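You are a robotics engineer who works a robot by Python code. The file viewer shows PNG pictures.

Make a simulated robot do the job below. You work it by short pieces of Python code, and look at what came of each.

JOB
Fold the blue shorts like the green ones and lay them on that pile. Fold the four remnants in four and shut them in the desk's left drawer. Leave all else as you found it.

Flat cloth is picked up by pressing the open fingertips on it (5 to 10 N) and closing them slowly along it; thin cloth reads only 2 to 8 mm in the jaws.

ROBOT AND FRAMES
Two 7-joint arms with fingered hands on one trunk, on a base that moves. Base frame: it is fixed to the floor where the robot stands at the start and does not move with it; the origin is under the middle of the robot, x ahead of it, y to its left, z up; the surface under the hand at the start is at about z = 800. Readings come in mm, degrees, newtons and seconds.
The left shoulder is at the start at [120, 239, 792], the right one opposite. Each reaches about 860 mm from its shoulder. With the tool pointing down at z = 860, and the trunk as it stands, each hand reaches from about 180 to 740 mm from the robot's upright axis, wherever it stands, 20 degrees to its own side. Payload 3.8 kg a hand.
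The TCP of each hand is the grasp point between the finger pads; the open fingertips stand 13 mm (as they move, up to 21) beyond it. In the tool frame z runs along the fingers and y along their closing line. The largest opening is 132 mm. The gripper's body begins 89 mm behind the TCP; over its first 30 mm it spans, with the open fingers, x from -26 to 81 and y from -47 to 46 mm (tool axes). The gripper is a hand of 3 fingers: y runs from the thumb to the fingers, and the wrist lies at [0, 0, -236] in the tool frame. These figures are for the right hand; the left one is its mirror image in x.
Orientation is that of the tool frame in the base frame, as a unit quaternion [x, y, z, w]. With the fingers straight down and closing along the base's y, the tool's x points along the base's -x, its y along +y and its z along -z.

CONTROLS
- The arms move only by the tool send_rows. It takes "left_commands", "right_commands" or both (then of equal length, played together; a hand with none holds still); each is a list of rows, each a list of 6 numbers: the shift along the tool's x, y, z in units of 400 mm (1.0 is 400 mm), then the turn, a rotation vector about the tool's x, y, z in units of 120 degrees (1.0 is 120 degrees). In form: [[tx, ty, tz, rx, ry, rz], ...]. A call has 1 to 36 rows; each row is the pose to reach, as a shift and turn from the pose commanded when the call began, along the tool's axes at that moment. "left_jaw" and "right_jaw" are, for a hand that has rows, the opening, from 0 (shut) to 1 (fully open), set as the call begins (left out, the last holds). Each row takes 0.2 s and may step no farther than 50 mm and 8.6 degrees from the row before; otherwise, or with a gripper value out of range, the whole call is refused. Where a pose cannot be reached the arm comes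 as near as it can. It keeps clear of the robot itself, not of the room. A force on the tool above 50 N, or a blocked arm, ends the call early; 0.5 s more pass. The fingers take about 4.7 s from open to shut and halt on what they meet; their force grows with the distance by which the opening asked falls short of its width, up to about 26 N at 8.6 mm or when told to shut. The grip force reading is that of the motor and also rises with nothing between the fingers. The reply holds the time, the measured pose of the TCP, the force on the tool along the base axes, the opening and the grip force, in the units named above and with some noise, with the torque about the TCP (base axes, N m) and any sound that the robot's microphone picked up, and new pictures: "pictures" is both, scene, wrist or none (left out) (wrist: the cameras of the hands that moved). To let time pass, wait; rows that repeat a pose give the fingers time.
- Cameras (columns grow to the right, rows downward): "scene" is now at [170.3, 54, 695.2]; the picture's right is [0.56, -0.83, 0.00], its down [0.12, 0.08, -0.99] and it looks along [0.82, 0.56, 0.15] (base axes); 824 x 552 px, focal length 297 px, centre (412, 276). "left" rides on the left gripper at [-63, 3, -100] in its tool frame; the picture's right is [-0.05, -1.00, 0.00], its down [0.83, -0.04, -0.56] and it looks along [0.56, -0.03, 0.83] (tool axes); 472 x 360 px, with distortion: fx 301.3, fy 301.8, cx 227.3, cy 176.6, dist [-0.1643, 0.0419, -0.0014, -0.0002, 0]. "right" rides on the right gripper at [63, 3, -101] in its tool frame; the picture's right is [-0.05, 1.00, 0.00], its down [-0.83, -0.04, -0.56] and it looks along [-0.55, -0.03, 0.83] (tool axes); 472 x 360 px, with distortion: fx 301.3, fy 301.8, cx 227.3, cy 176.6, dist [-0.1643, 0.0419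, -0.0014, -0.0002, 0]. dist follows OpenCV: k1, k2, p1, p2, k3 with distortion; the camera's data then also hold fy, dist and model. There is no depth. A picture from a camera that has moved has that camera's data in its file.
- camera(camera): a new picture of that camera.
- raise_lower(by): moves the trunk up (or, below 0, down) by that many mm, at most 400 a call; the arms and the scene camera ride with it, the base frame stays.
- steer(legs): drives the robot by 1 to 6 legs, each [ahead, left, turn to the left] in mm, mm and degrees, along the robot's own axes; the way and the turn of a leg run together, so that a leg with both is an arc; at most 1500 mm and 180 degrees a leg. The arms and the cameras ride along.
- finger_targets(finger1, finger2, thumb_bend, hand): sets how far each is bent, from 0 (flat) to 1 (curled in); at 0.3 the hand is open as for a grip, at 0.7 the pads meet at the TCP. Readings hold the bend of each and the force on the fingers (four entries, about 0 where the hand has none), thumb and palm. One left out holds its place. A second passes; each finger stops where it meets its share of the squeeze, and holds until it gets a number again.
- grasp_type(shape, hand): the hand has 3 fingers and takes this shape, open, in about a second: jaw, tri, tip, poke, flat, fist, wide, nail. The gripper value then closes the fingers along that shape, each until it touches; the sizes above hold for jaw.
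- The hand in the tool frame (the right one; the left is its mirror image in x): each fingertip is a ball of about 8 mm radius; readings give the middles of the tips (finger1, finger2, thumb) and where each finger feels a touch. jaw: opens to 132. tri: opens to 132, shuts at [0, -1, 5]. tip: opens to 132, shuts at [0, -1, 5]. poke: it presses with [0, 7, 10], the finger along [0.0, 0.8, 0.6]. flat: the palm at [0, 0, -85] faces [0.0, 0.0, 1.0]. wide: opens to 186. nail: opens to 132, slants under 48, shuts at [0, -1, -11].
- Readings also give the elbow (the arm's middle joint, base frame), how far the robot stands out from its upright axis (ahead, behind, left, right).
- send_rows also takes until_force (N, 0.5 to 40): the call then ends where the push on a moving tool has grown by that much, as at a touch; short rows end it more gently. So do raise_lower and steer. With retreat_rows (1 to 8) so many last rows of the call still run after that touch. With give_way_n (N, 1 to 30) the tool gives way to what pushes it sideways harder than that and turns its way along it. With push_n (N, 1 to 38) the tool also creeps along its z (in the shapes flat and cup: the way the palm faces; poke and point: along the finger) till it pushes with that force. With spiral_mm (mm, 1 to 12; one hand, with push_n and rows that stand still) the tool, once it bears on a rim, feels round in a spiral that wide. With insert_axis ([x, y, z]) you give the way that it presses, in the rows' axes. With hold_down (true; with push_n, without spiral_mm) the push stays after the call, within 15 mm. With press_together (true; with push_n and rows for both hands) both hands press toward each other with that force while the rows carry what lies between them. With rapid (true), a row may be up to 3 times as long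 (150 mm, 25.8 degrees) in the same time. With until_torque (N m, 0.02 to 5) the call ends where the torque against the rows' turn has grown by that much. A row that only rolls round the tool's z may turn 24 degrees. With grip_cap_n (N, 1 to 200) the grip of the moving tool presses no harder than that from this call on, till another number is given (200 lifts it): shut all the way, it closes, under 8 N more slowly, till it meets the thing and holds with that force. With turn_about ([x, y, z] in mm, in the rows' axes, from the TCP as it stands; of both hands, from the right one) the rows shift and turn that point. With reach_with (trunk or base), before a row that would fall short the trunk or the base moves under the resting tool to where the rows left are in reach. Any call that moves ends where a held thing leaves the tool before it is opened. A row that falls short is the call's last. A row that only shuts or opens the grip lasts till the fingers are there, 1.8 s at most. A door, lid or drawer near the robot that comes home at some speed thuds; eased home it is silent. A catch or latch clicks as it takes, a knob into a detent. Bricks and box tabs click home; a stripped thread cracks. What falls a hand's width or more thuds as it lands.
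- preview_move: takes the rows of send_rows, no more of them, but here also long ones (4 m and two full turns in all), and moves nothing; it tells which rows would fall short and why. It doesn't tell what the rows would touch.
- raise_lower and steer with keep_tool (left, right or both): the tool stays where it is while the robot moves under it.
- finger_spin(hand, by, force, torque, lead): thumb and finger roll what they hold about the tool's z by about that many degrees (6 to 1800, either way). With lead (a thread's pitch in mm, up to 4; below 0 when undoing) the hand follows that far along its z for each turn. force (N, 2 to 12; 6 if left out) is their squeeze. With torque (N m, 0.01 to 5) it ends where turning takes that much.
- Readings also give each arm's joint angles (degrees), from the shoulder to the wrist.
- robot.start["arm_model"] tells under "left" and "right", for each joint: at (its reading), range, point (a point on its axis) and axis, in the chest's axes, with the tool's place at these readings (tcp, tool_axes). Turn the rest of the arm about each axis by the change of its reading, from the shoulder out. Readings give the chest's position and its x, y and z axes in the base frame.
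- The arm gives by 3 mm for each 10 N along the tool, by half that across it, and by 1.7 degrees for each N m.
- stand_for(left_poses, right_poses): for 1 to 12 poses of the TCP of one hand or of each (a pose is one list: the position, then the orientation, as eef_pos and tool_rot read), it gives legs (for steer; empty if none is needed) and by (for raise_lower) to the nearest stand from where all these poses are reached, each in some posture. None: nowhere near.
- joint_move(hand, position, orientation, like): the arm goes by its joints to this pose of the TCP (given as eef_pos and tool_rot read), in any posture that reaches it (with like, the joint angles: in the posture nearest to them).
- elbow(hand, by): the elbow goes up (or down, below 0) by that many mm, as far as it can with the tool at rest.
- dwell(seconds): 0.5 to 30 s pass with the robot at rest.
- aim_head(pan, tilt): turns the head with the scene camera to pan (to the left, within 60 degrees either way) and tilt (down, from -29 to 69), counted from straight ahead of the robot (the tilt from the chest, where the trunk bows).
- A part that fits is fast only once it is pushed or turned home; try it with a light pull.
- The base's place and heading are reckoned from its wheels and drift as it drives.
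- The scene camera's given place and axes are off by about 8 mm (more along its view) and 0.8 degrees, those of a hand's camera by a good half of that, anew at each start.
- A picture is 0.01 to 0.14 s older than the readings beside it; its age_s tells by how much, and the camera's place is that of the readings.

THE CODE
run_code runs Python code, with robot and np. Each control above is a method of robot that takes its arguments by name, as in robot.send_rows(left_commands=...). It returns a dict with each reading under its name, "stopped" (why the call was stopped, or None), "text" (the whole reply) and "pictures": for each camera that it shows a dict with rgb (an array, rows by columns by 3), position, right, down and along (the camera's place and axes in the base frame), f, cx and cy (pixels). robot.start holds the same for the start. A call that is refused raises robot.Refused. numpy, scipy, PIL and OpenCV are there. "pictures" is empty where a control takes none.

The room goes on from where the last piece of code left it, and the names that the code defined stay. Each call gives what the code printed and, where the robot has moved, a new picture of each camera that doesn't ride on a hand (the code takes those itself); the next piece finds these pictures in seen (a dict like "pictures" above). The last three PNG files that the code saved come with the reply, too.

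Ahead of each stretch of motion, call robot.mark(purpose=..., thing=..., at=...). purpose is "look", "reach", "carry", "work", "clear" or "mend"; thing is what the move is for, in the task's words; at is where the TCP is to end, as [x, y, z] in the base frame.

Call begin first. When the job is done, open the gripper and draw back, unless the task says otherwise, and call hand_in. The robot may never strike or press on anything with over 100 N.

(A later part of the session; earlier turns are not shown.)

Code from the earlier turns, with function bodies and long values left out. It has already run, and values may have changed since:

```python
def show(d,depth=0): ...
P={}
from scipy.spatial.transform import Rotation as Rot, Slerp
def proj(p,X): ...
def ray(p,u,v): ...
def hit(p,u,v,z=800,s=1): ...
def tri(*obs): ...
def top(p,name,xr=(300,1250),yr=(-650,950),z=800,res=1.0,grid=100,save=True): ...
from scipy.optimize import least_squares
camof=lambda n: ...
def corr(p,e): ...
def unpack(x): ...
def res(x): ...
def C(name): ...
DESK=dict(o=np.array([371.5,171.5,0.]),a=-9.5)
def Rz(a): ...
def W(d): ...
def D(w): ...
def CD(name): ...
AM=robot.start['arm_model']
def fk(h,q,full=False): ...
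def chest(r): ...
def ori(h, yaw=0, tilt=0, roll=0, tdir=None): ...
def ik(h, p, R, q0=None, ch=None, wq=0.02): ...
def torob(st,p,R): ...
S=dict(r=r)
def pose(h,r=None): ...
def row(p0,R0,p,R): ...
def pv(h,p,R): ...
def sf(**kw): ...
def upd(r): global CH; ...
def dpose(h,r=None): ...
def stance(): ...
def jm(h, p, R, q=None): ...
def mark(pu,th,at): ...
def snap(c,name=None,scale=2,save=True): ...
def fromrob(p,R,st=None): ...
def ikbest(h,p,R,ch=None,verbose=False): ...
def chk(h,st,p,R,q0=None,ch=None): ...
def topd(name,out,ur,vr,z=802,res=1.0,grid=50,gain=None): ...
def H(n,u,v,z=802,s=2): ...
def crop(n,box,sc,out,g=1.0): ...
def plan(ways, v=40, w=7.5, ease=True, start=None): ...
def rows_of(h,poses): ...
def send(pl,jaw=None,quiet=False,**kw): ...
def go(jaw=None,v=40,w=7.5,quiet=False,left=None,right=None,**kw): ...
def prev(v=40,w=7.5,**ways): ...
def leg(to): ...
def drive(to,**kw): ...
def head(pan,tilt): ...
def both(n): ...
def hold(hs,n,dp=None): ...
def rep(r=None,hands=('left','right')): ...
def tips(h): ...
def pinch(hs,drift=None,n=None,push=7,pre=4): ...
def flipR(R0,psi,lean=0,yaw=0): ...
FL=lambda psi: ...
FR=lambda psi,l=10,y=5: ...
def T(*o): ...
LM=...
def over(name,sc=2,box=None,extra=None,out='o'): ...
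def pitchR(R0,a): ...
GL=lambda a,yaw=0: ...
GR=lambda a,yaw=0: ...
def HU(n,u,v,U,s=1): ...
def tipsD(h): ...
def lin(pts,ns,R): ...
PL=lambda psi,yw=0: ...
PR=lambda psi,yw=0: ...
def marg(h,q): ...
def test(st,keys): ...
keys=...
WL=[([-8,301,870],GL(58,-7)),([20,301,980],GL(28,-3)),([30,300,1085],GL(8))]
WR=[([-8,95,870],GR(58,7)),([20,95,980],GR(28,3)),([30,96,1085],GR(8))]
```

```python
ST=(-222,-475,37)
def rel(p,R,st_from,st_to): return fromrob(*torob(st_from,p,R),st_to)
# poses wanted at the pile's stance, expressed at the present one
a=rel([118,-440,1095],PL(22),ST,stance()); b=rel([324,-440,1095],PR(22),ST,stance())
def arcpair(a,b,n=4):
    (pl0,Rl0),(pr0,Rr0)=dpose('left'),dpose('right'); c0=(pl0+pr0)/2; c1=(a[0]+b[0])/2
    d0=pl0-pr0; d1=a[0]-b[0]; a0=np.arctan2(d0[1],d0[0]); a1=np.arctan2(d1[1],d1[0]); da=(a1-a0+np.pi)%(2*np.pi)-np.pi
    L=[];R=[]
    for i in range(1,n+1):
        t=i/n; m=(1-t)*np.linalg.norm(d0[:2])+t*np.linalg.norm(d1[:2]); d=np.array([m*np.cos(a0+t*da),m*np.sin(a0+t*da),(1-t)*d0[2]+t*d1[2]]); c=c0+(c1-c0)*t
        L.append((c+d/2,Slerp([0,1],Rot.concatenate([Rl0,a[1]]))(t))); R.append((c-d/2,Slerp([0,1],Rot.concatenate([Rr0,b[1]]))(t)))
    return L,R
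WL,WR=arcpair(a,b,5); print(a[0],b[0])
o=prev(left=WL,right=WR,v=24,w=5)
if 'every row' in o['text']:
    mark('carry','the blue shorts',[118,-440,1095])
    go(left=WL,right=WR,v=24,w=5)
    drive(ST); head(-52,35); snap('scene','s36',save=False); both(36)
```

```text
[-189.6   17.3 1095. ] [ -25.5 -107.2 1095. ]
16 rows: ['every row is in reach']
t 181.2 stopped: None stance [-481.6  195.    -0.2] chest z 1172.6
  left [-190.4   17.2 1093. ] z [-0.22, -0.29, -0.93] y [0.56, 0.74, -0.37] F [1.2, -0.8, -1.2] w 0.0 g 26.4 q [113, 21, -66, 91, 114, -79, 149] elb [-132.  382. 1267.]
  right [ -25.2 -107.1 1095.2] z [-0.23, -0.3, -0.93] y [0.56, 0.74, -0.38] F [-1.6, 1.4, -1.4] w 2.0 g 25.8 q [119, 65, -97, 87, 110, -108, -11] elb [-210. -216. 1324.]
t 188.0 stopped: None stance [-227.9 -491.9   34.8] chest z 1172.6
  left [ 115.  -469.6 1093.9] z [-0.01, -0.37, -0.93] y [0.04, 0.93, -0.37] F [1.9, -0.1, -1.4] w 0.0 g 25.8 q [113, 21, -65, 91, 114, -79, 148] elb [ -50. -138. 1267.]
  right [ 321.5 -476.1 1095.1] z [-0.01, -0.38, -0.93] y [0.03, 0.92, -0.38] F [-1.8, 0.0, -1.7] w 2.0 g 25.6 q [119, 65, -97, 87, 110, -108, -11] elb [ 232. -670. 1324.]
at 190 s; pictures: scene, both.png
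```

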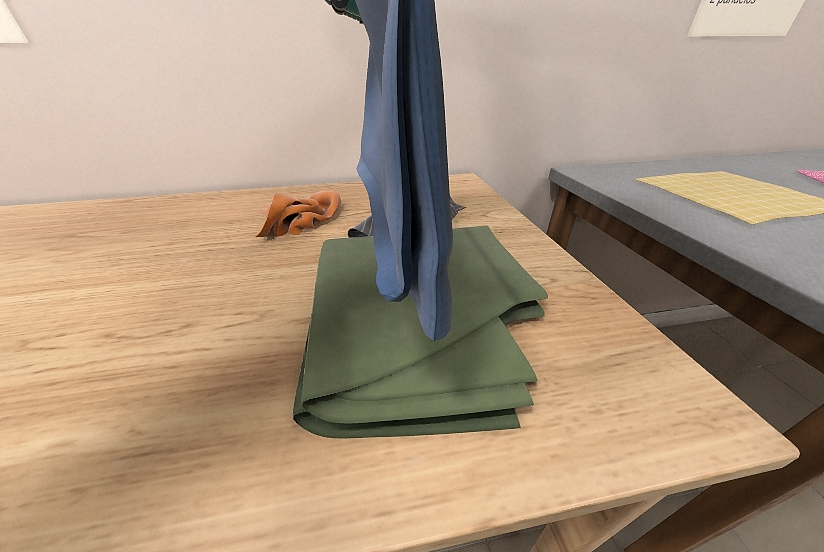

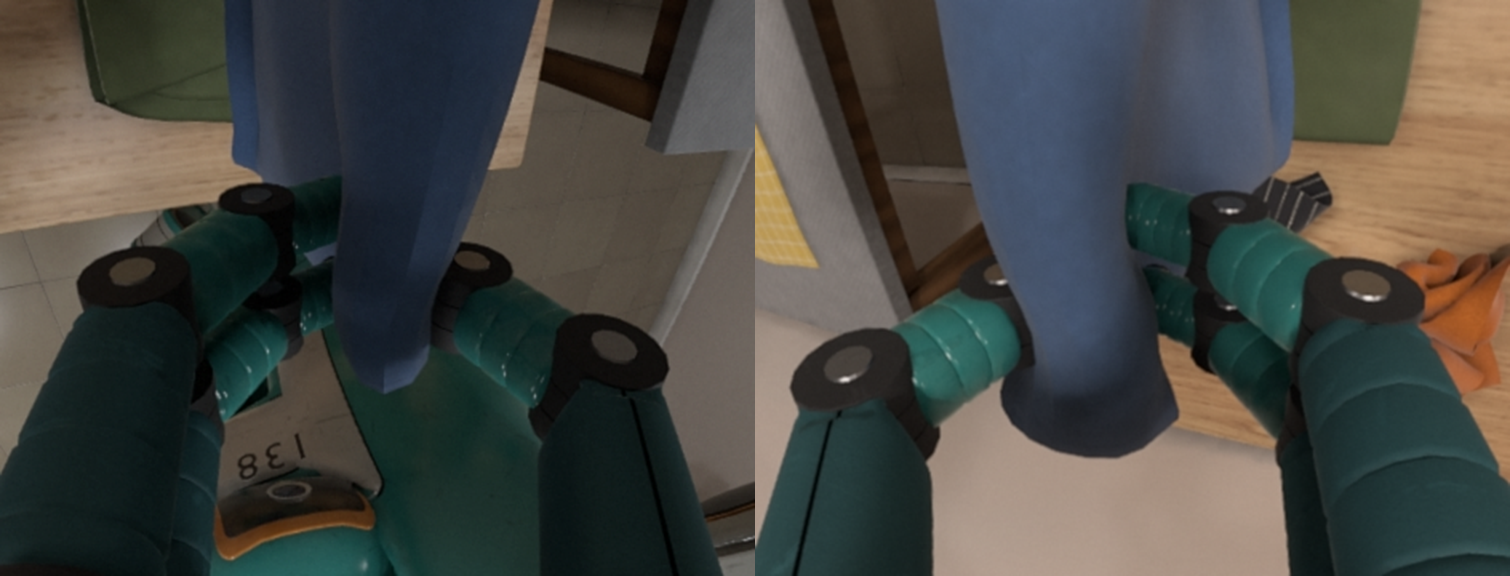

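```python
def register(pts=(),edges=(),pics=()):
    # pts: (pic,u,v,scale,landmark xyz); edges: (pic,u,v,scale,axis,value) points on desk edges at z=801
    def f(x):
        dk=dict(o=DESK['o']+[x[0],x[1],0],a=DESK['a']+x[2]); r=[]
        def cam(n): q=C(n); q['desk']=dk; return CD(q)
        for n,u,v,s,X in pts:
            X=np.array(LM[X] if isinstance(X,str) else X,float); r+=list(proj(cam(n),X)-[(u+.5)/s-.5,(v+.5)/s-.5])
        for n,u,v,s,ax,val in edges: r.append((hit(cam(n),u,v,801,s)[ax]-val)/1.5)
        return np.r_[r,x[0]/30,x[1]/30,x[2]/2]
    s=least_squares(f,np.zeros(3),loss='soft_l1'); print('shift',s.x.round(2).tolist(),'res',s.fun[:-3].round(1))
    DESK['o']=DESK['o']+[s.x[0],s.x[1],0]; DESK['a']+=s.x[2]
    for n in set([p[0] for p in pts]+[e[0] for e in edges]+list(pics)): P[n]['desk']=dict(o=DESK['o'].copy(),a=DESK['a'])
    print('stance',np.round(stance(),1))
register(pts=[('s36',802,452,1,'dNR'),('s36',471,173,1,'dFR'),('s36',323,240,1,'gFL'),('s36',303,403,1,'gNL'),('r36',1393-755,142,1.6,'gFL'),('l36',104,102,1.6,'gNL'),('l36',522,167,1.6,'dNR')],edges=[('s36',395,550,1,0,0),('l36',0,232,1.6,0,0)])
print('gFR',T(('s36',487,226,1),('s1',885,434,2)),'waistN',T(('s36',548,297,1),('s1',1006,494,2)),'hem1',T(('s36',536,380,1),('s1',1037,567,2)),'hem2',T(('s36',533,405,1),('s1',1046,591,2)))
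rep()
p=dpose('left')[0]; print([HU('s36',435,341,U) for U in(190,210,230)],[HU('s36',393,301,U) for U in(60,80,100)])
```

```text
shift [-1.43, -6.19, -0.19] res [-3.3  0.4  0.3  0.6  3.3  1.7  3.1  1.3 -3.2  5.9 -2.6  4.8 -9.4 -2.4  0.1  4.9]
stance [-226.1 -486.    35. ]
gFR (array([ 376.6, -641. ,  824.4]), array([0.6, 0.6])) waistN (array([ 183. , -637.4,  825.5]), array([1.1, 1.1])) hem1 (array([  82.2, -566.9,  825.3]), array([0.6, 0.6])) hem2 (array([  63.8, -556.2,  819.4]), array([0.2, 0.2]))
t 189.7 stopped: None stance [-226.1 -486.    35. ] chest z 1172.7
  left [ 116.  -461.9 1094. ] z [-0.01, -0.37, -0.93] y [0.03, 0.93, -0.37] F [1.5, 0.1, -0.8] w 0.0 g 26.6 q [113, 21, -65, 91, 114, -79, 149] elb [ -50. -132. 1267.]
  right [ 322.6 -468.  1095.5] z [-0.01, -0.38, -0.92] y [0.03, 0.92, -0.38] F [-2.0, 0.2, -1.7] w 2.0 g 26.4 q [119, 65, -97, 87, 110, -108, -11] elb [ 235. -663. 1324.]
   ['cut short: leg 1']
[array([ 190. , -506.5,  770.2]), array([ 210. , -512.1,  747.6]), array([ 230. , -517.6,  725. ])] [array([  60. , -447.6,  950.8]), array([  80. , -449.3,  934.1]), array([ 100. , -450.9,  917.4])]
at 190 s; pictures: none, as the robot has not moved
```

```python
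print([l for l in S['r']['text'].split('\n') if not l.startswith(('left_','right_'))])
print('waist end',T(('s36',435,341,1),('l36',236,160,1.6)))
snap('scene','s36b',save=False); crop('s36b',(280,0,560,450),2,'c');
```

```text
['time: 189.7', 'trunk travel left (down, up): [-468.0, 13.0]', 'robot x, y, heading: [65.4, -275.7, 25.3]', 'stands out: [570.0, 280.0, 300.0, 490.0]', 'chest position: [60.1, -276.8, 1172.7]', 'chest axes: [[0.8865, 0.4236, -0.1861], [-0.4311, 0.9023, 0.0001], [0.168, 0.0802, 0.9825]]', 'head pan, tilt: [-45.7, 34.9]', 'cut short: leg 1']
waist end (array([  71.6, -464.6,  903.7]), array([8.8, 8.8]))
at 190 s; pictures: c.png
```

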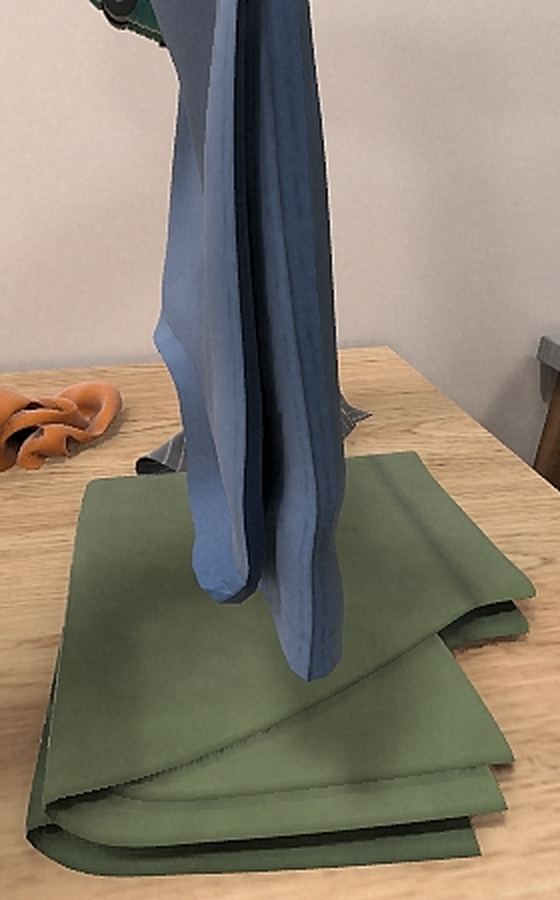

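```python
path=[(-560,1095,27),(-636,1078,30),(-632,1052,31),(-575,998,34),(-500,925,42),(-440,868,50),(-413,850,54)]
WL=[([119,v,z],PL(ps)) for v,z,ps in path]; WR=[([325,v,z],PR(ps)) for v,z,ps in path]
o=prev(left=WL,right=WR,v=18,w=5)
```

```text
30 rows: ['every row is in reach']
at 190 s; pictures: scene
```

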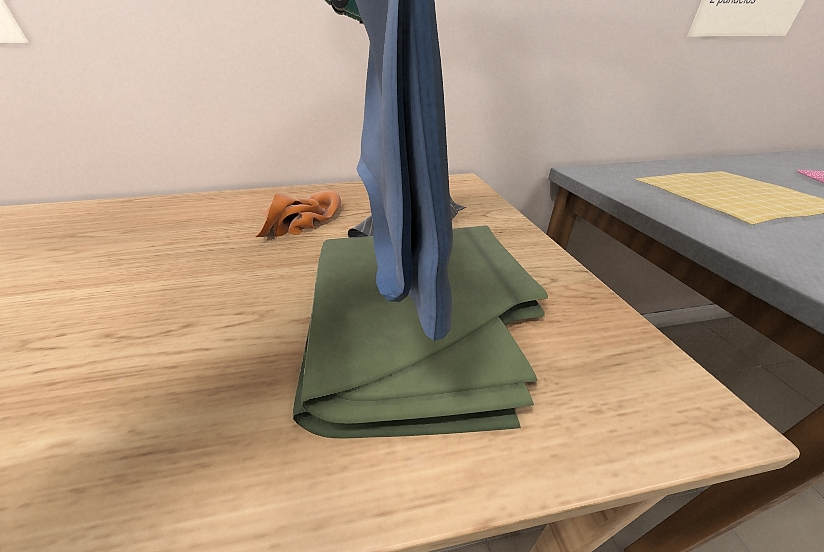

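```python
mark('carry','the blue shorts',[119,-413,850])
go(left=WL[:4]+[([119,-548,972],PL(37))],right=WR[:4]+[([325,-548,972],PR(37))],v=18,w=5)
snap('scene','s37',save=False); crop('s37',(250,80,650,460),2.2,'c'); both(37)
```

```text
t 194.3 stopped: None stance [-226.1 -486.    35. ] chest z 1173.2
  left [ 119.2 -547.6  972.3] z [0.0, -0.6, -0.8] y [0.0, 0.8, -0.6] F [1.3, -0.1, -0.7] w 0.0 g 25.9 q [98, 12, -74, 93, 103, -57, 150] elb [ -34. -147. 1164.]
  right [ 324.3 -547.4  972. ] z [0.0, -0.6, -0.8] y [-0.0, 0.8, -0.6] F [-2.0, -0.2, -0.8] w 2.0 g 25.2 q [109, 66, -108, 96, 101, -102, -9] elb [ 251. -672. 1278.]
at 195 s; pictures: scene, c.png, both.png
```

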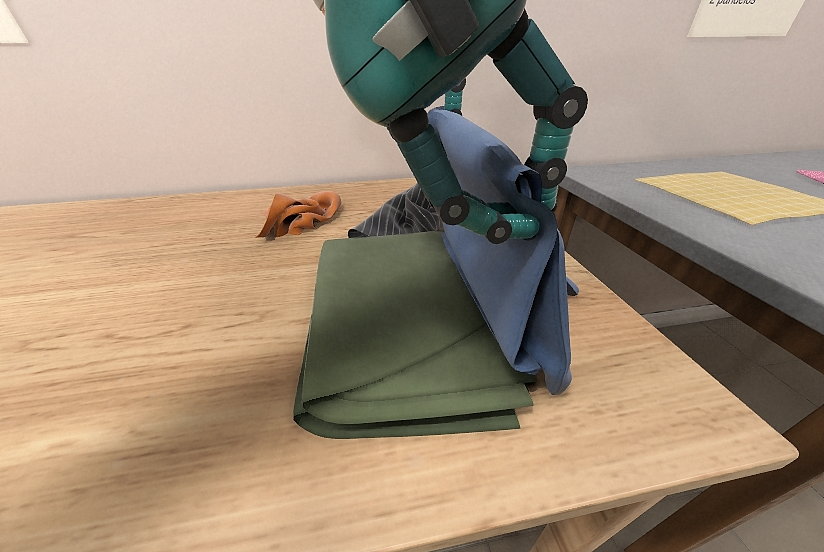

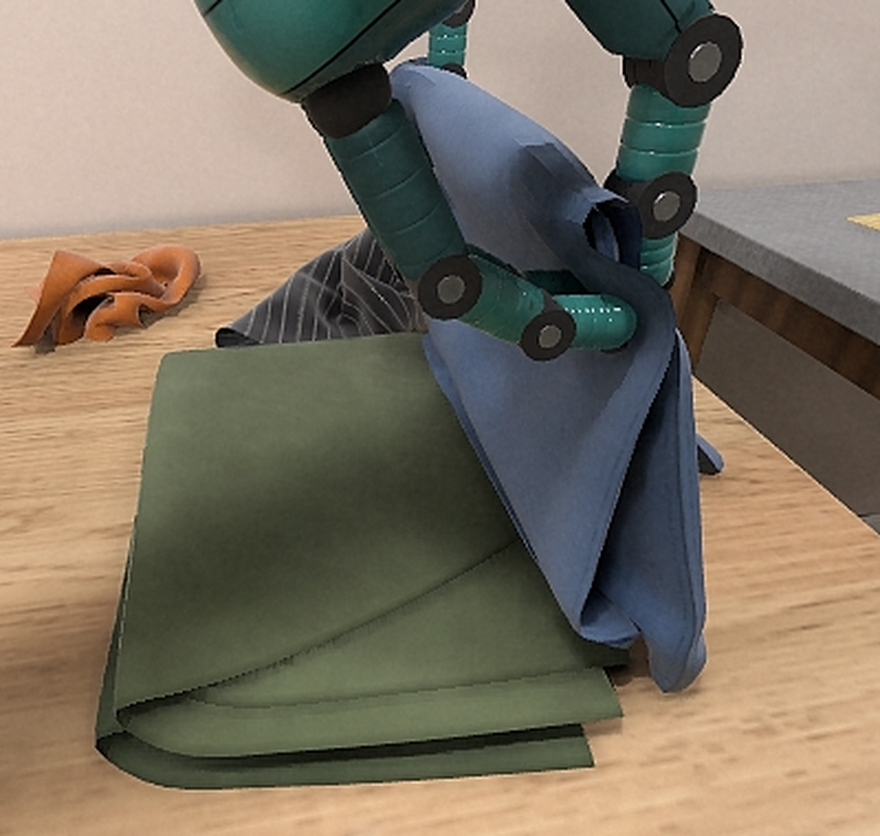

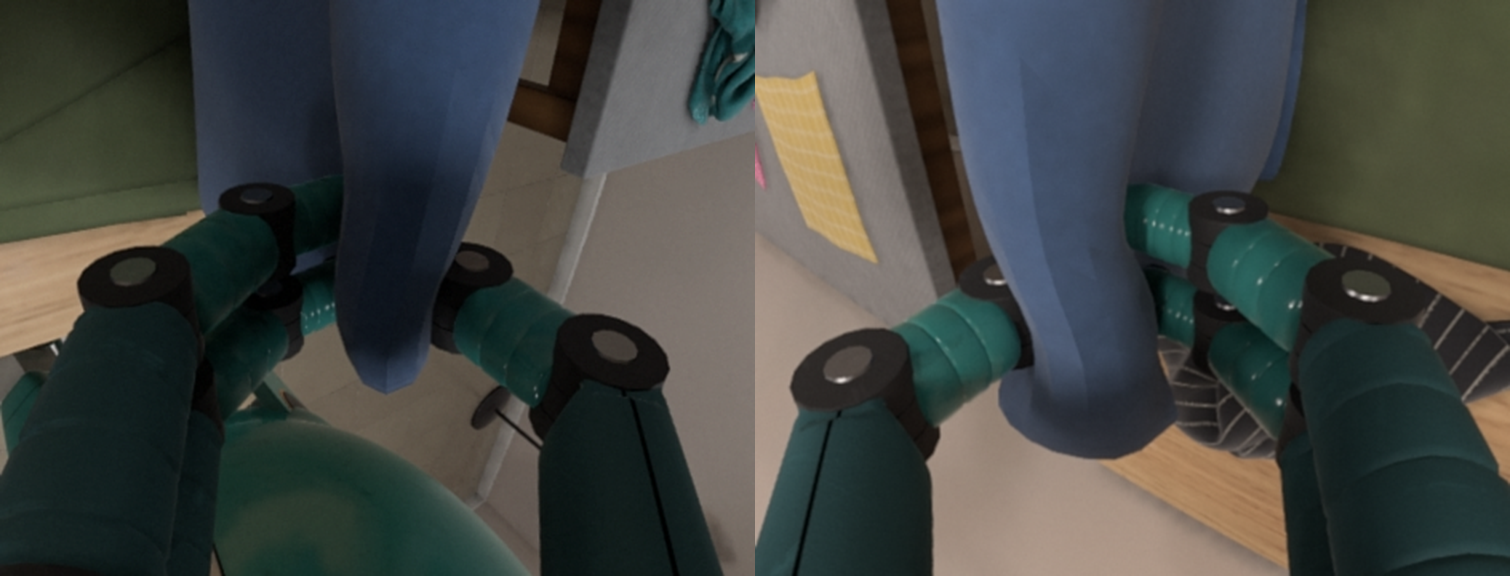

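```python
path=[(-505,950,41),(-450,885,48),(-416,851,54)]
WL=[([119,v,z],PL(ps)) for v,z,ps in path]; WR=[([324,v,z],PR(ps)) for v,z,ps in path]
go(left=WL,right=WR,v=15,w=5)
snap('scene','s38',save=False); crop('s38',(250,80,650,460),2.2,'c'); both(38)
```

```text
t 198.1 stopped: None stance [-226.1 -486.1   35. ] chest z 1172.5
  left [ 118.4 -417.   852.6] z [0.0, -0.81, -0.59] y [-0.0, 0.59, -0.81] F [1.3, -1.3, 4.2] w 0.0 g 25.5 q [70, 26, -70, 86, 113, -57, 110] elb [-132.  -66. 1031.]
  right [ 325.2 -416.5  851.9] z [-0.01, -0.81, -0.58] y [0.0, 0.58, -0.81] F [-2.9, -1.2, 2.6] w 2.0 g 26.1 q [92, 18, -112, 33, 98, -112, -24] elb [ 184. -455. 1117.]
at 199 s; pictures: scene, c.png, both.png
```

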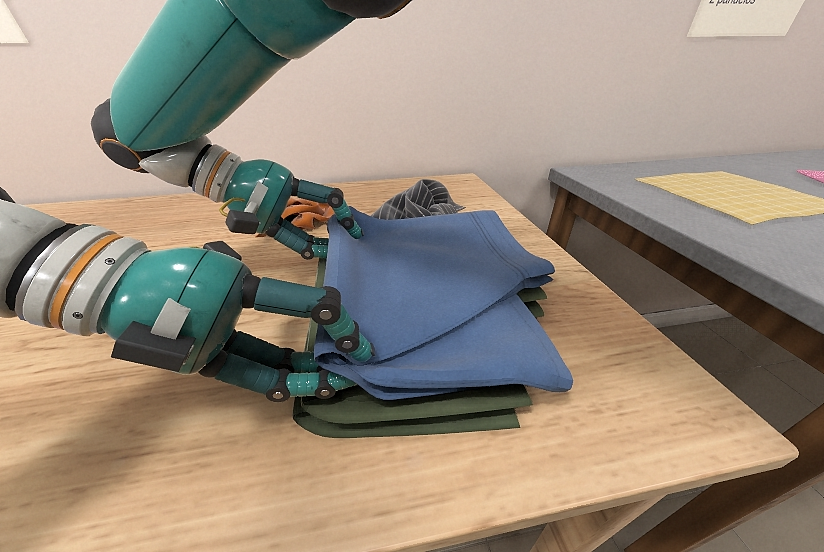

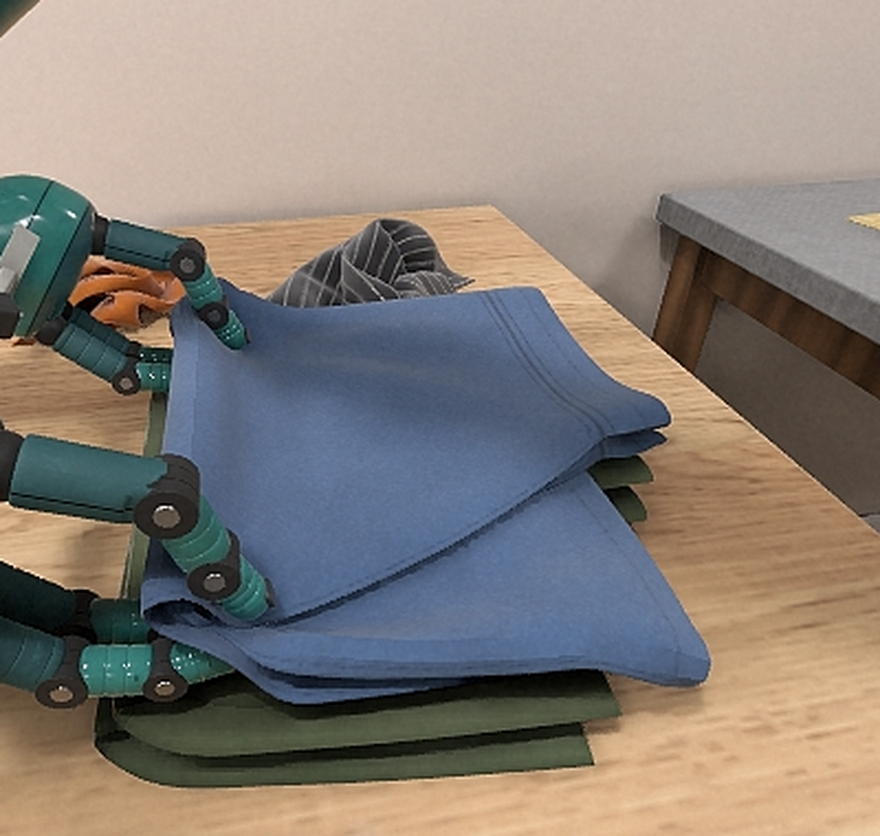

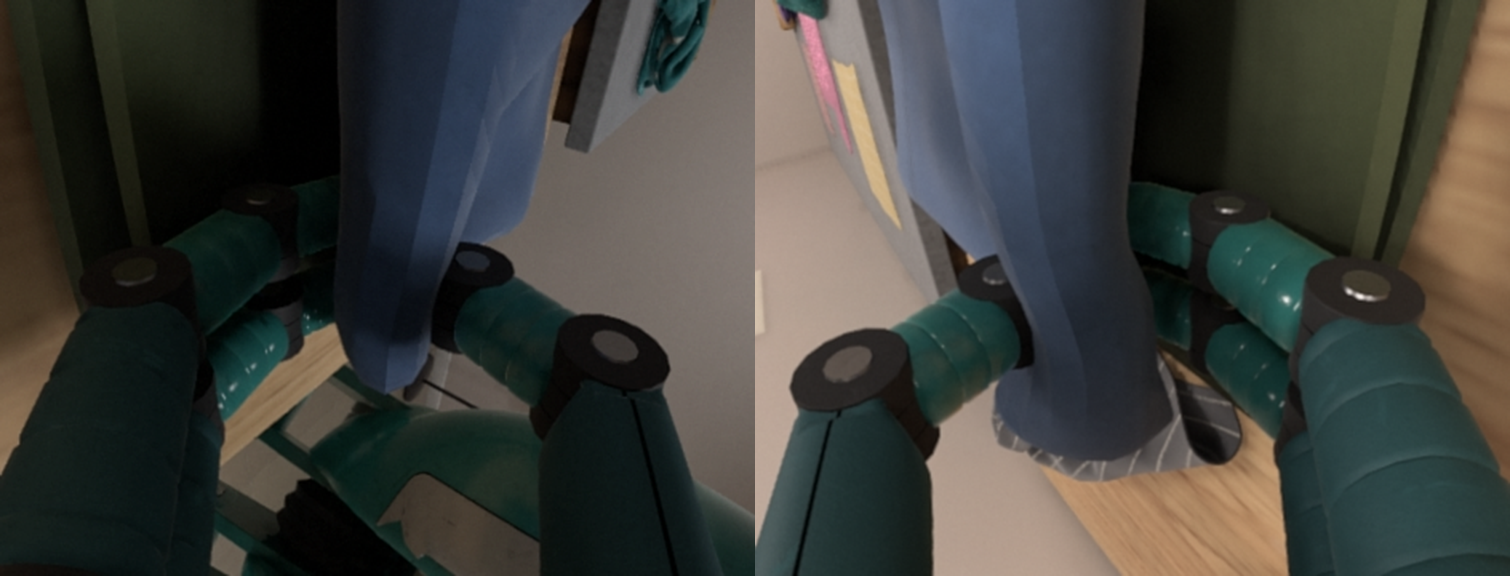

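```python
for z in (838,848): print(z,'waist far',H('s38',496,211,z,1),'waist near',H('s38',554,268,z,1),'hem',H('s38',572,385,z,1))
print('green waistN',H('s38',547,298,825,1),'hem2',H('s38',533,405,819,1))
```

```text
838 waist far [ 402.2 -666.7  838. ] waist near [ 218.8 -664.8  838. ] hem [  63.9 -585.6  838. ]
848 waist far [ 380.3 -655.8  848. ] waist near [ 205.7 -654.   848. ] hem [  58.2 -578.5  848. ]
green waistN [ 180.6 -636.3  825. ] hem2 [  63.9 -556.6  819. ]
at 199 s; pictures: none, as the robot has not moved
```

```python
go(left=[([119,-405,866],PL(52))],right=[([324,-405,866],PR(52))],v=8,quiet=True)
mark('clear','the blue shorts',[119,-320,930])
send(hold(['left','right'],5),jaw=dict(left=28,right=28))
go(left=[([119,-370,868],PL(44)),([119,-335,880],PL(35)),([119,-315,935],PL(22))],right=[([324,-370,868],PR(44)),([324,-335,880],PR(35)),([322,-318,935],PR(22))],v=14,w=5)
snap('scene','s39',save=False); crop('s39',(250,150,650,460),2.6,'c'); both(39)
```

```text
t 202.6 stopped: None stance [-226.1 -486.    35. ] chest z 1172.6
  left [ 118.6 -404.4  864.4] z [-0.01, -0.79, -0.61] y [-0.0, 0.61, -0.79] F [-0.3, 0.2, 0.0] w 27.5 g 0.0 q [72, 27, -70, 88, 113, -59, 112] elb [-130.  -58. 1044.]
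  right [ 323.7 -405.1  864.9] z [0.01, -0.79, -0.61] y [-0.0, 0.61, -0.79] F [-0.5, -0.5, -0.5] w 28.6 g 0.1 q [94, 19, -111, 37, 98, -111, -23] elb [ 190. -457. 1133.]
t 205.3 stopped: None stance [-226.1 -486.1   35. ] chest z 1172.6
  left [ 118.3 -315.2  935.3] z [0.01, -0.37, -0.93] y [-0.0, 0.93, -0.37] F [0.2, 0.2, 0.1] w 27.2 g 0.1 q [94, 36, -76, 98, 104, -70, 133] elb [-110.  -34. 1177.]
  right [ 322.4 -318.3  934.9] z [-0.0, -0.37, -0.93] y [0.0, 0.93, -0.37] F [-0.5, -0.3, -0.3] w 28.6 g 0.1 q [105, 34, -99, 57, 106, -96, -14] elb [ 225. -504. 1224.]
at 205 s; pictures: scene, c.png, both.png
```

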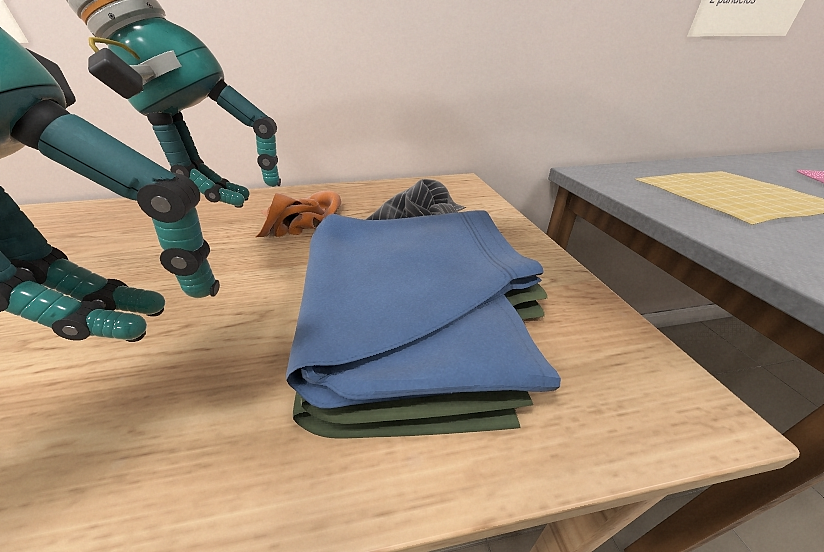

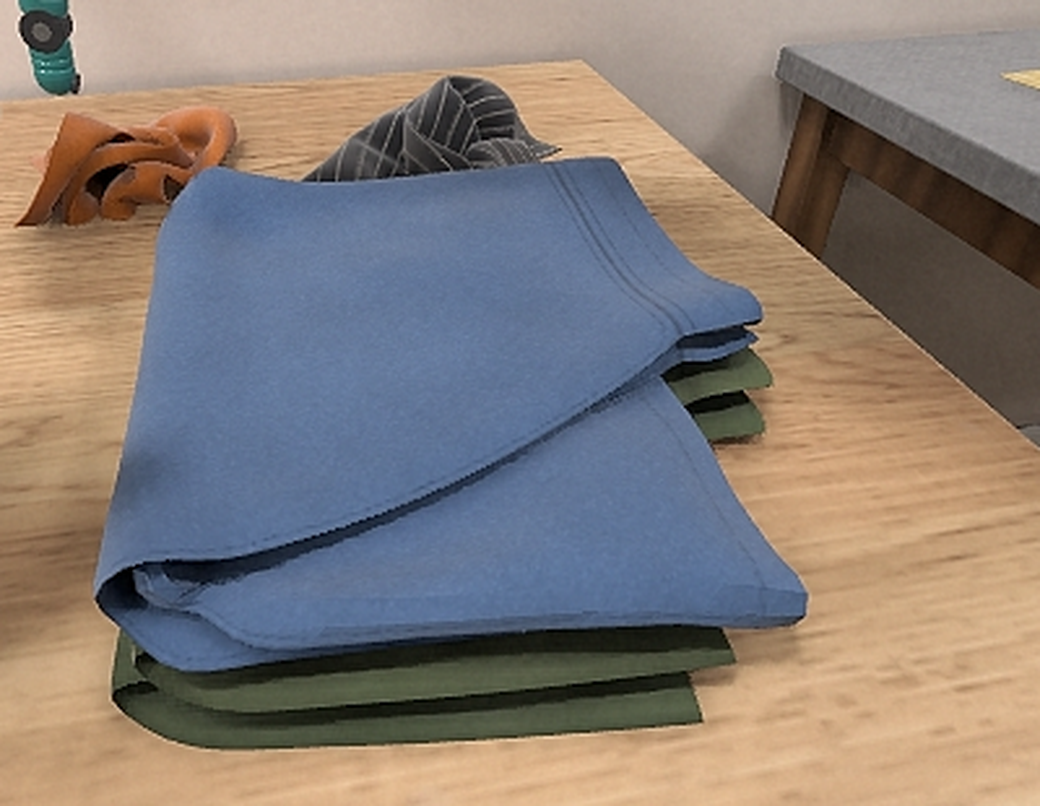

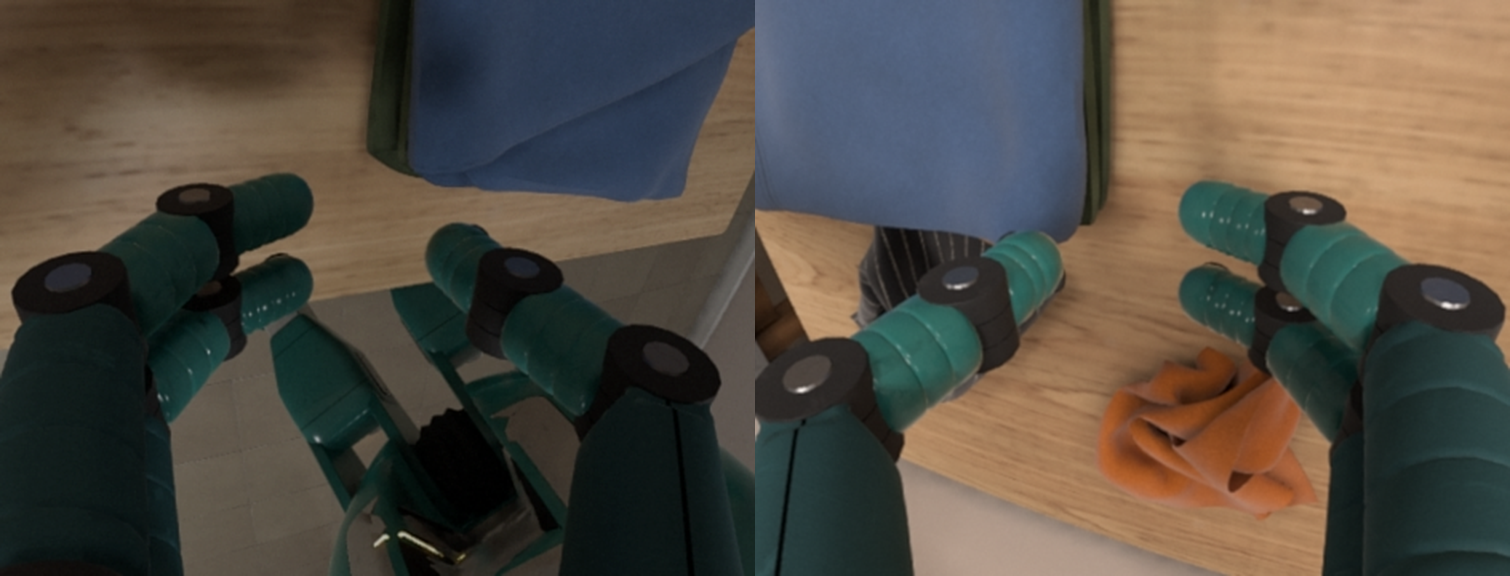

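```python
mark('reach','the grey remnant',[430,-530,960])
go(right=[([350,-420,975],PR(10)),([420,-530,965],ori('right',180))],left=[([130,-260,960],Rz(60)*GL(0)),([150,-200,960],Rz(35)*GL(0))],jaw=dict(right=90),v=30)
snap('right','r40',scale=2.5); snap('scene','s40',save=False); crop('s40',(230,150,490,260),5,'c',1.2);
```

```text
t 207.9 stopped: None stance [-226.1 -486.    35. ] chest z 1173.1
  left [ 150.  -199.8  959.5] z [0.0, -0.0, -1.0] y [0.82, 0.57, -0.0] F [-0.1, 0.1, 0.2] w 27.2 g 0.0 q [101, 36, -79, 88, 96, -85, 72] elb [-104.  -44. 1219.]
  right [ 420.2 -529.9  966.2] z [0.0, -0.0, -1.0] y [0.0, 1.0, -0.0] F [-0.7, -0.2, -0.5] w 88.7 g 0.1 q [99, 81, -95, 85, 106, -77, -33] elb [ 238. -759. 1261.]
at 208 s; pictures: scene, r40.png, c.png
```

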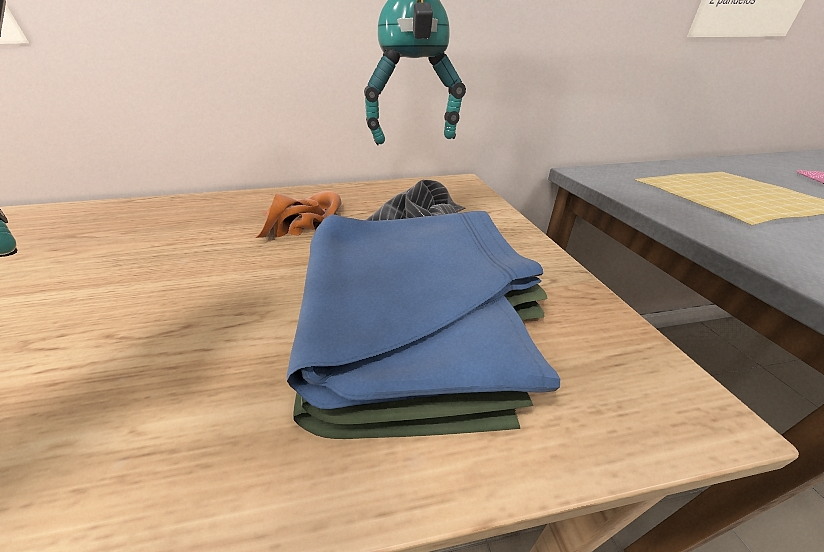

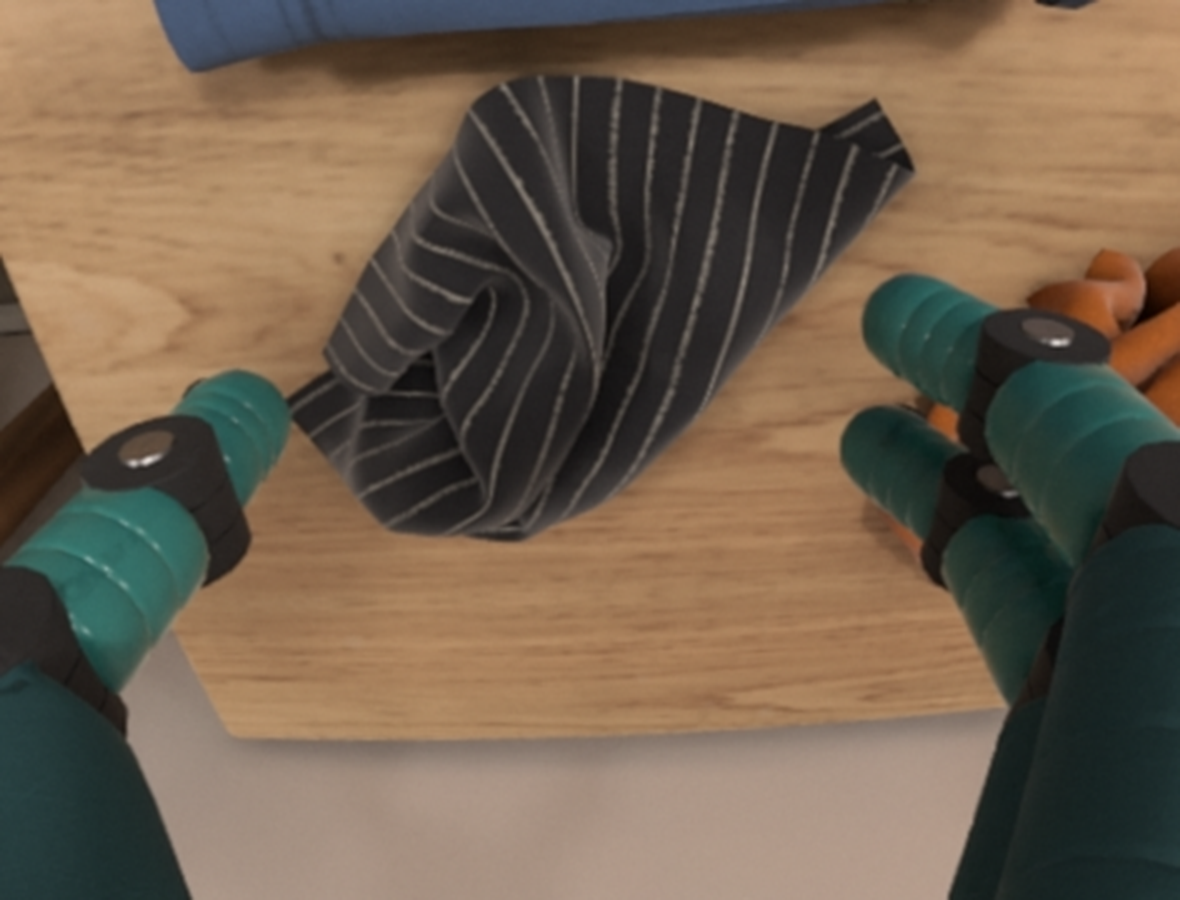

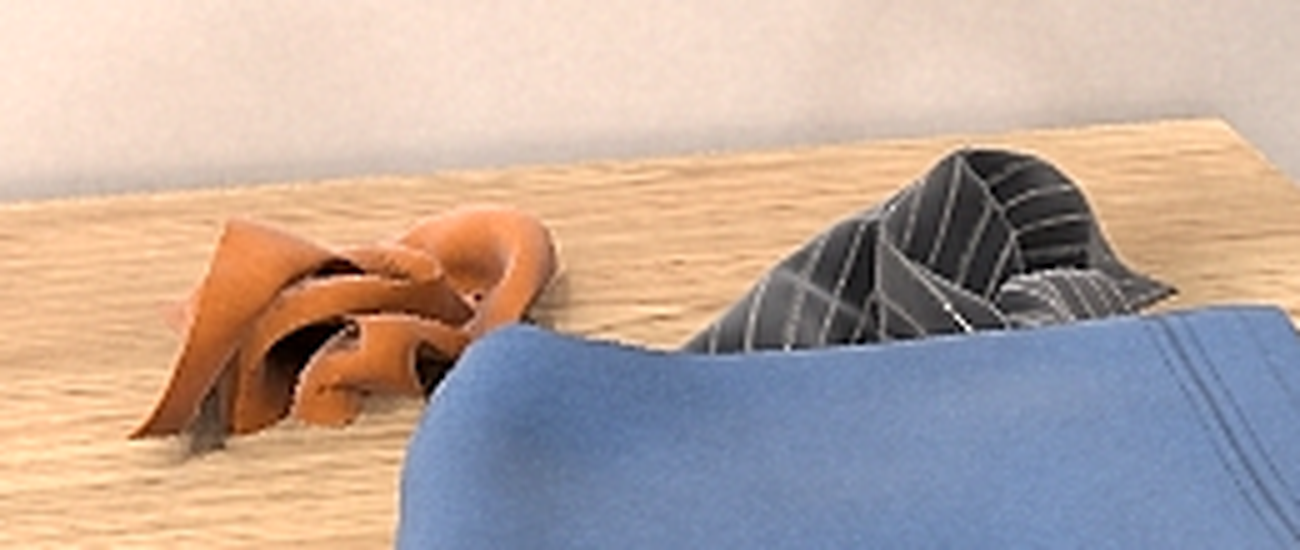

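```python
print('right corner',T(('s40',465.4,208,1),('r40',288,403,2.5),('s1',831,421,2)))
print('left corner',H('r40',877,100,803,2.5),'roll',H('r40',913,170,812,2.5),H('r40',820,130,810,2.5))
print('top',T(('s40',230+965/5,150+150/5,1),('r40',520,530,2.5)))
print('roll s1',T(('s1',672,470,2),('r40',913,170,2.5)))
topd('r40','t',(360,640),(-700,-350),z=812,res=.4);
```

```text
right corner (array([ 505.1, -647.1,  804.7]), array([0.9, 1.3, 2.1]))
left corner [ 399.1 -422.7  803. ] roll [ 420.9 -410.4  812. ] [ 407.6 -444.   810. ]
top (array([ 525. , -556.3,  863.9]), array([5.3, 5.3]))
roll s1 (array([ 422.1, -407.9,  814.8]), array([3.8, 3.8]))
at 208 s; pictures: t.png
```

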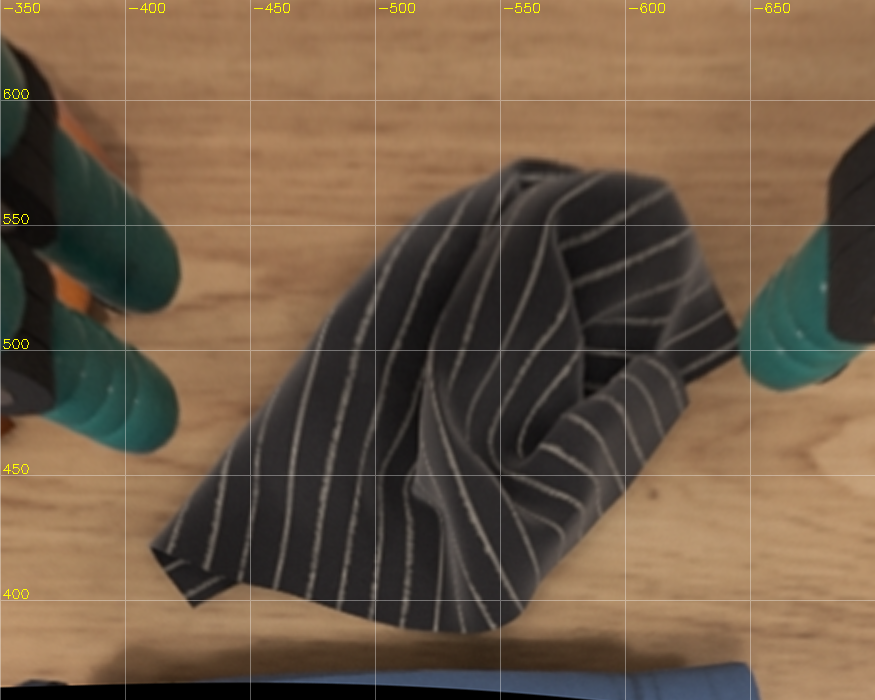

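```python
RB=ori('right',185)
chk('right',stance(),[426,-445,815],RB,S['r']['right_joint angles'])
mark('reach','the grey remnant',[426,-445,815])
go(right=[([428,-460,900],RB),([427,-445,850],RB)],jaw=dict(right=40),v=18,quiet=True)
snap('right','r41',scale=1.5)
go(right=[([426,-444,817],RB)],v=14)
pinch(['right'],push=6)
snap('right','r42',scale=1.5);
```

```text
right rob [ 557.7 -340.3  815. ] err 0.1 [ 64.  54. -51.  68.  74. -85. -36.] elbow [ 276. -434. 1084.] wrist [ 558. -340. 1051.]
t 211.4 stopped: None stance [-226.1 -486.    35. ] chest z 1172.5
  right [ 425.8 -445.1  817.1] z [0.01, -0.01, -1.0] y [-0.09, 1.0, -0.01] F [-0.4, -0.4, -0.3] w 39.4 g 0.0 q [88, 60, -98, 69, 103, -63, -35] elb [ 264. -662. 1181.]
pressed [(np.float64(812.7), [-1.0, -1.2, 8.3])]
t 217.2 stopped: None stance [-226.1 -486.    35. ] chest z 1172.4
  right [ 426.4 -444.2  813.3] z [0.01, -0.0, -1.0] y [-0.09, 1.0, -0.0] F [-0.9, -0.2, 6.4] w 0.0 g 26.3 q [88, 59, -98, 69, 103, -63, -35] elb [ 265. -661. 1177.]
[('gap 11.2', [0.72, 0.72, 0.69])]
at 217 s; pictures: scene, r41.png, r42.png
```

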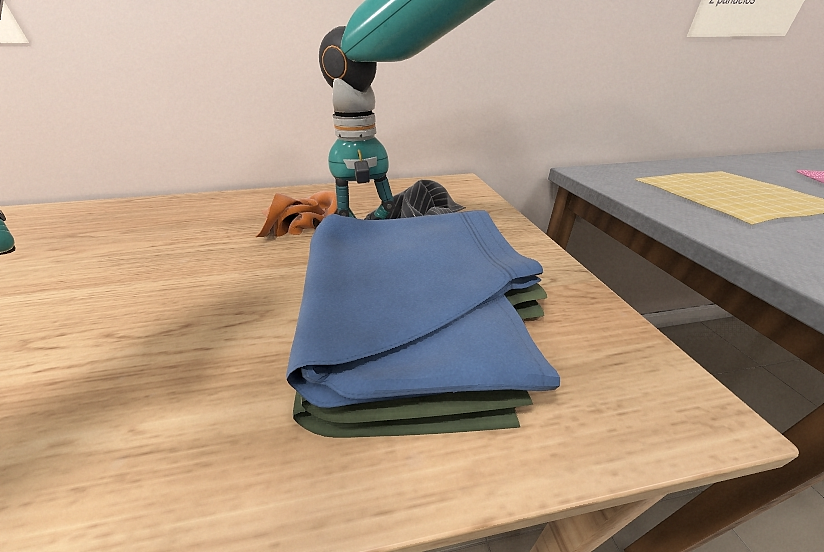

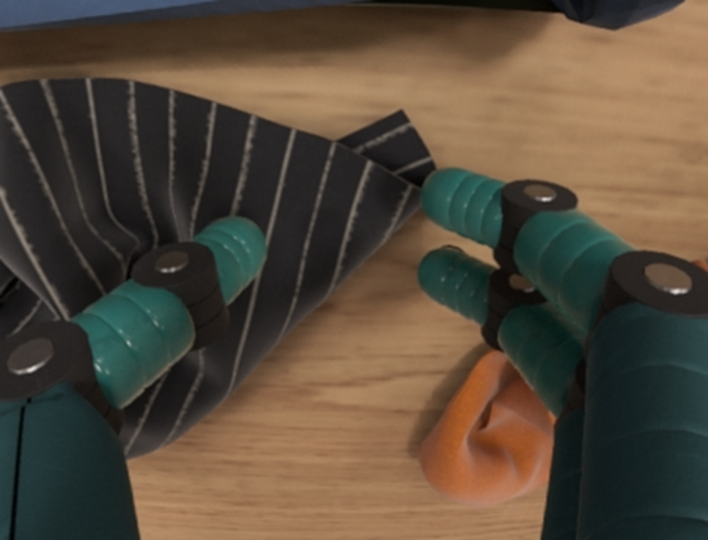

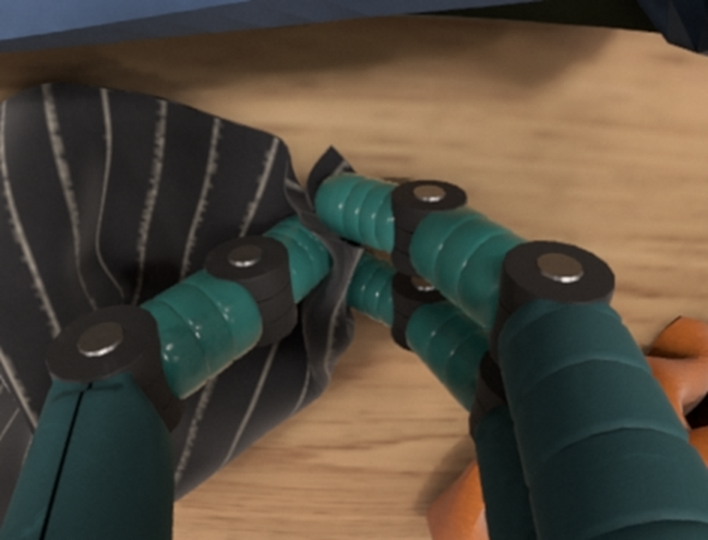

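```python
mark('carry','the grey remnant',[330,-330,1275])
WR=[([440,-470,930],Rz(92)*GR(8)),([445,-490,1120],Rz(75)*GR(35)),([400,-440,1270],Rz(62)*GR(50)),([250,-280,1275],Rz(60)*GR(55))]
o=prev(right=WR,v=32,w=6)
if 'every row' in o['text']:
    go(right=WR,v=32,w=6); print(tips('right'))
    head(-10,5)
```

```text
23 rows: ['every row is in reach']
t 222.2 stopped: None stance [-226.1 -486.    35. ] chest z 1172.5
  right [ 250.9 -278.3 1271.4] z [0.4, 0.71, -0.58] y [0.29, 0.5, 0.82] F [-0.1, -1.0, -1.2] w 0.0 g 26.3 q [125, 78, -76, 118, 84, -61, 54] elb [ 211. -734. 1350.]
('gap 12.1', [0.72, 0.71, 0.7])
at 224 s; pictures: scene
```

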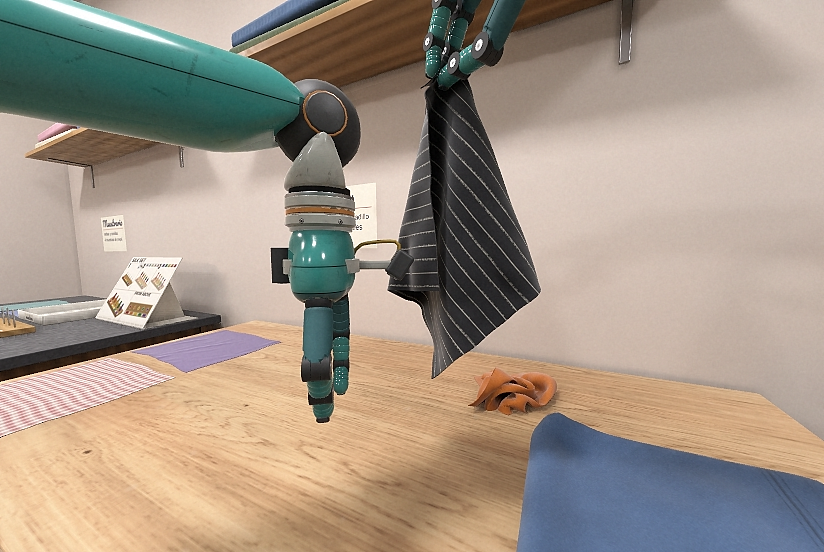

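```python
print('shelf',[HU('s40',1,1,1) for _ in ()])
snap('scene','s43',save=False); print('bracket on wall',HU('s43',624,62,760),'shelf front',[HU('s43',232,47,U) for U in (520,)], 'back',HU('s43',600,3,760))
mark('carry','the grey remnant',[230,-110,1271])
drive((-280,-20,0))
head(0,5)
snap('scene','s44',save=False); rep()
```

```text
shelf []
bracket on wall [ 760.  -505.2 1490.9] shelf front [array([ 520. ,  446.5, 1658.9])] back [ 760.  -455.5 1626.6]
t 229.6 stopped: None stance [-281.1  -21.     0.3] chest z 1172.7
  left [193.6  -9.4 959.6] z [-0.0, -0.0, -1.0] y [1.0, -0.0, -0.0] F [0.3, 0.3, 0.0] w 27.2 g 0.1 q [102, 36, -79, 88, 96, -85, 72] elb [  77.  266. 1218.]
  right [ 230.8 -131.8 1271.3] z [0.74, 0.35, -0.58] y [0.53, 0.24, 0.82] F [-1.1, -0.7, -1.3] w 0.0 g 26.0 q [125, 78, -76, 118, 84, -60, 54] elb [ -65. -481. 1350.]
t 230.9 stopped: None stance [-281.1  -21.     0.3] chest z 1172.7
  left [193.4  -9.6 959.7] z [-0.0, -0.0, -1.0] y [1.0, -0.0, -0.0] F [0.3, 0.3, 0.1] w 27.2 g 0.0 q [102, 36, -79, 88, 96, -85, 72] elb [  77.  266. 1218.]
  right [ 230.7 -132.2 1271.4] z [0.74, 0.35, -0.58] y [0.53, 0.24, 0.82] F [-1.1, -0.7, -1.6] w 0.0 g 25.7 q [125, 78, -76, 118, 84, -60, 54] elb [ -65. -481. 1350.]
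at 231 s; pictures: scene
```

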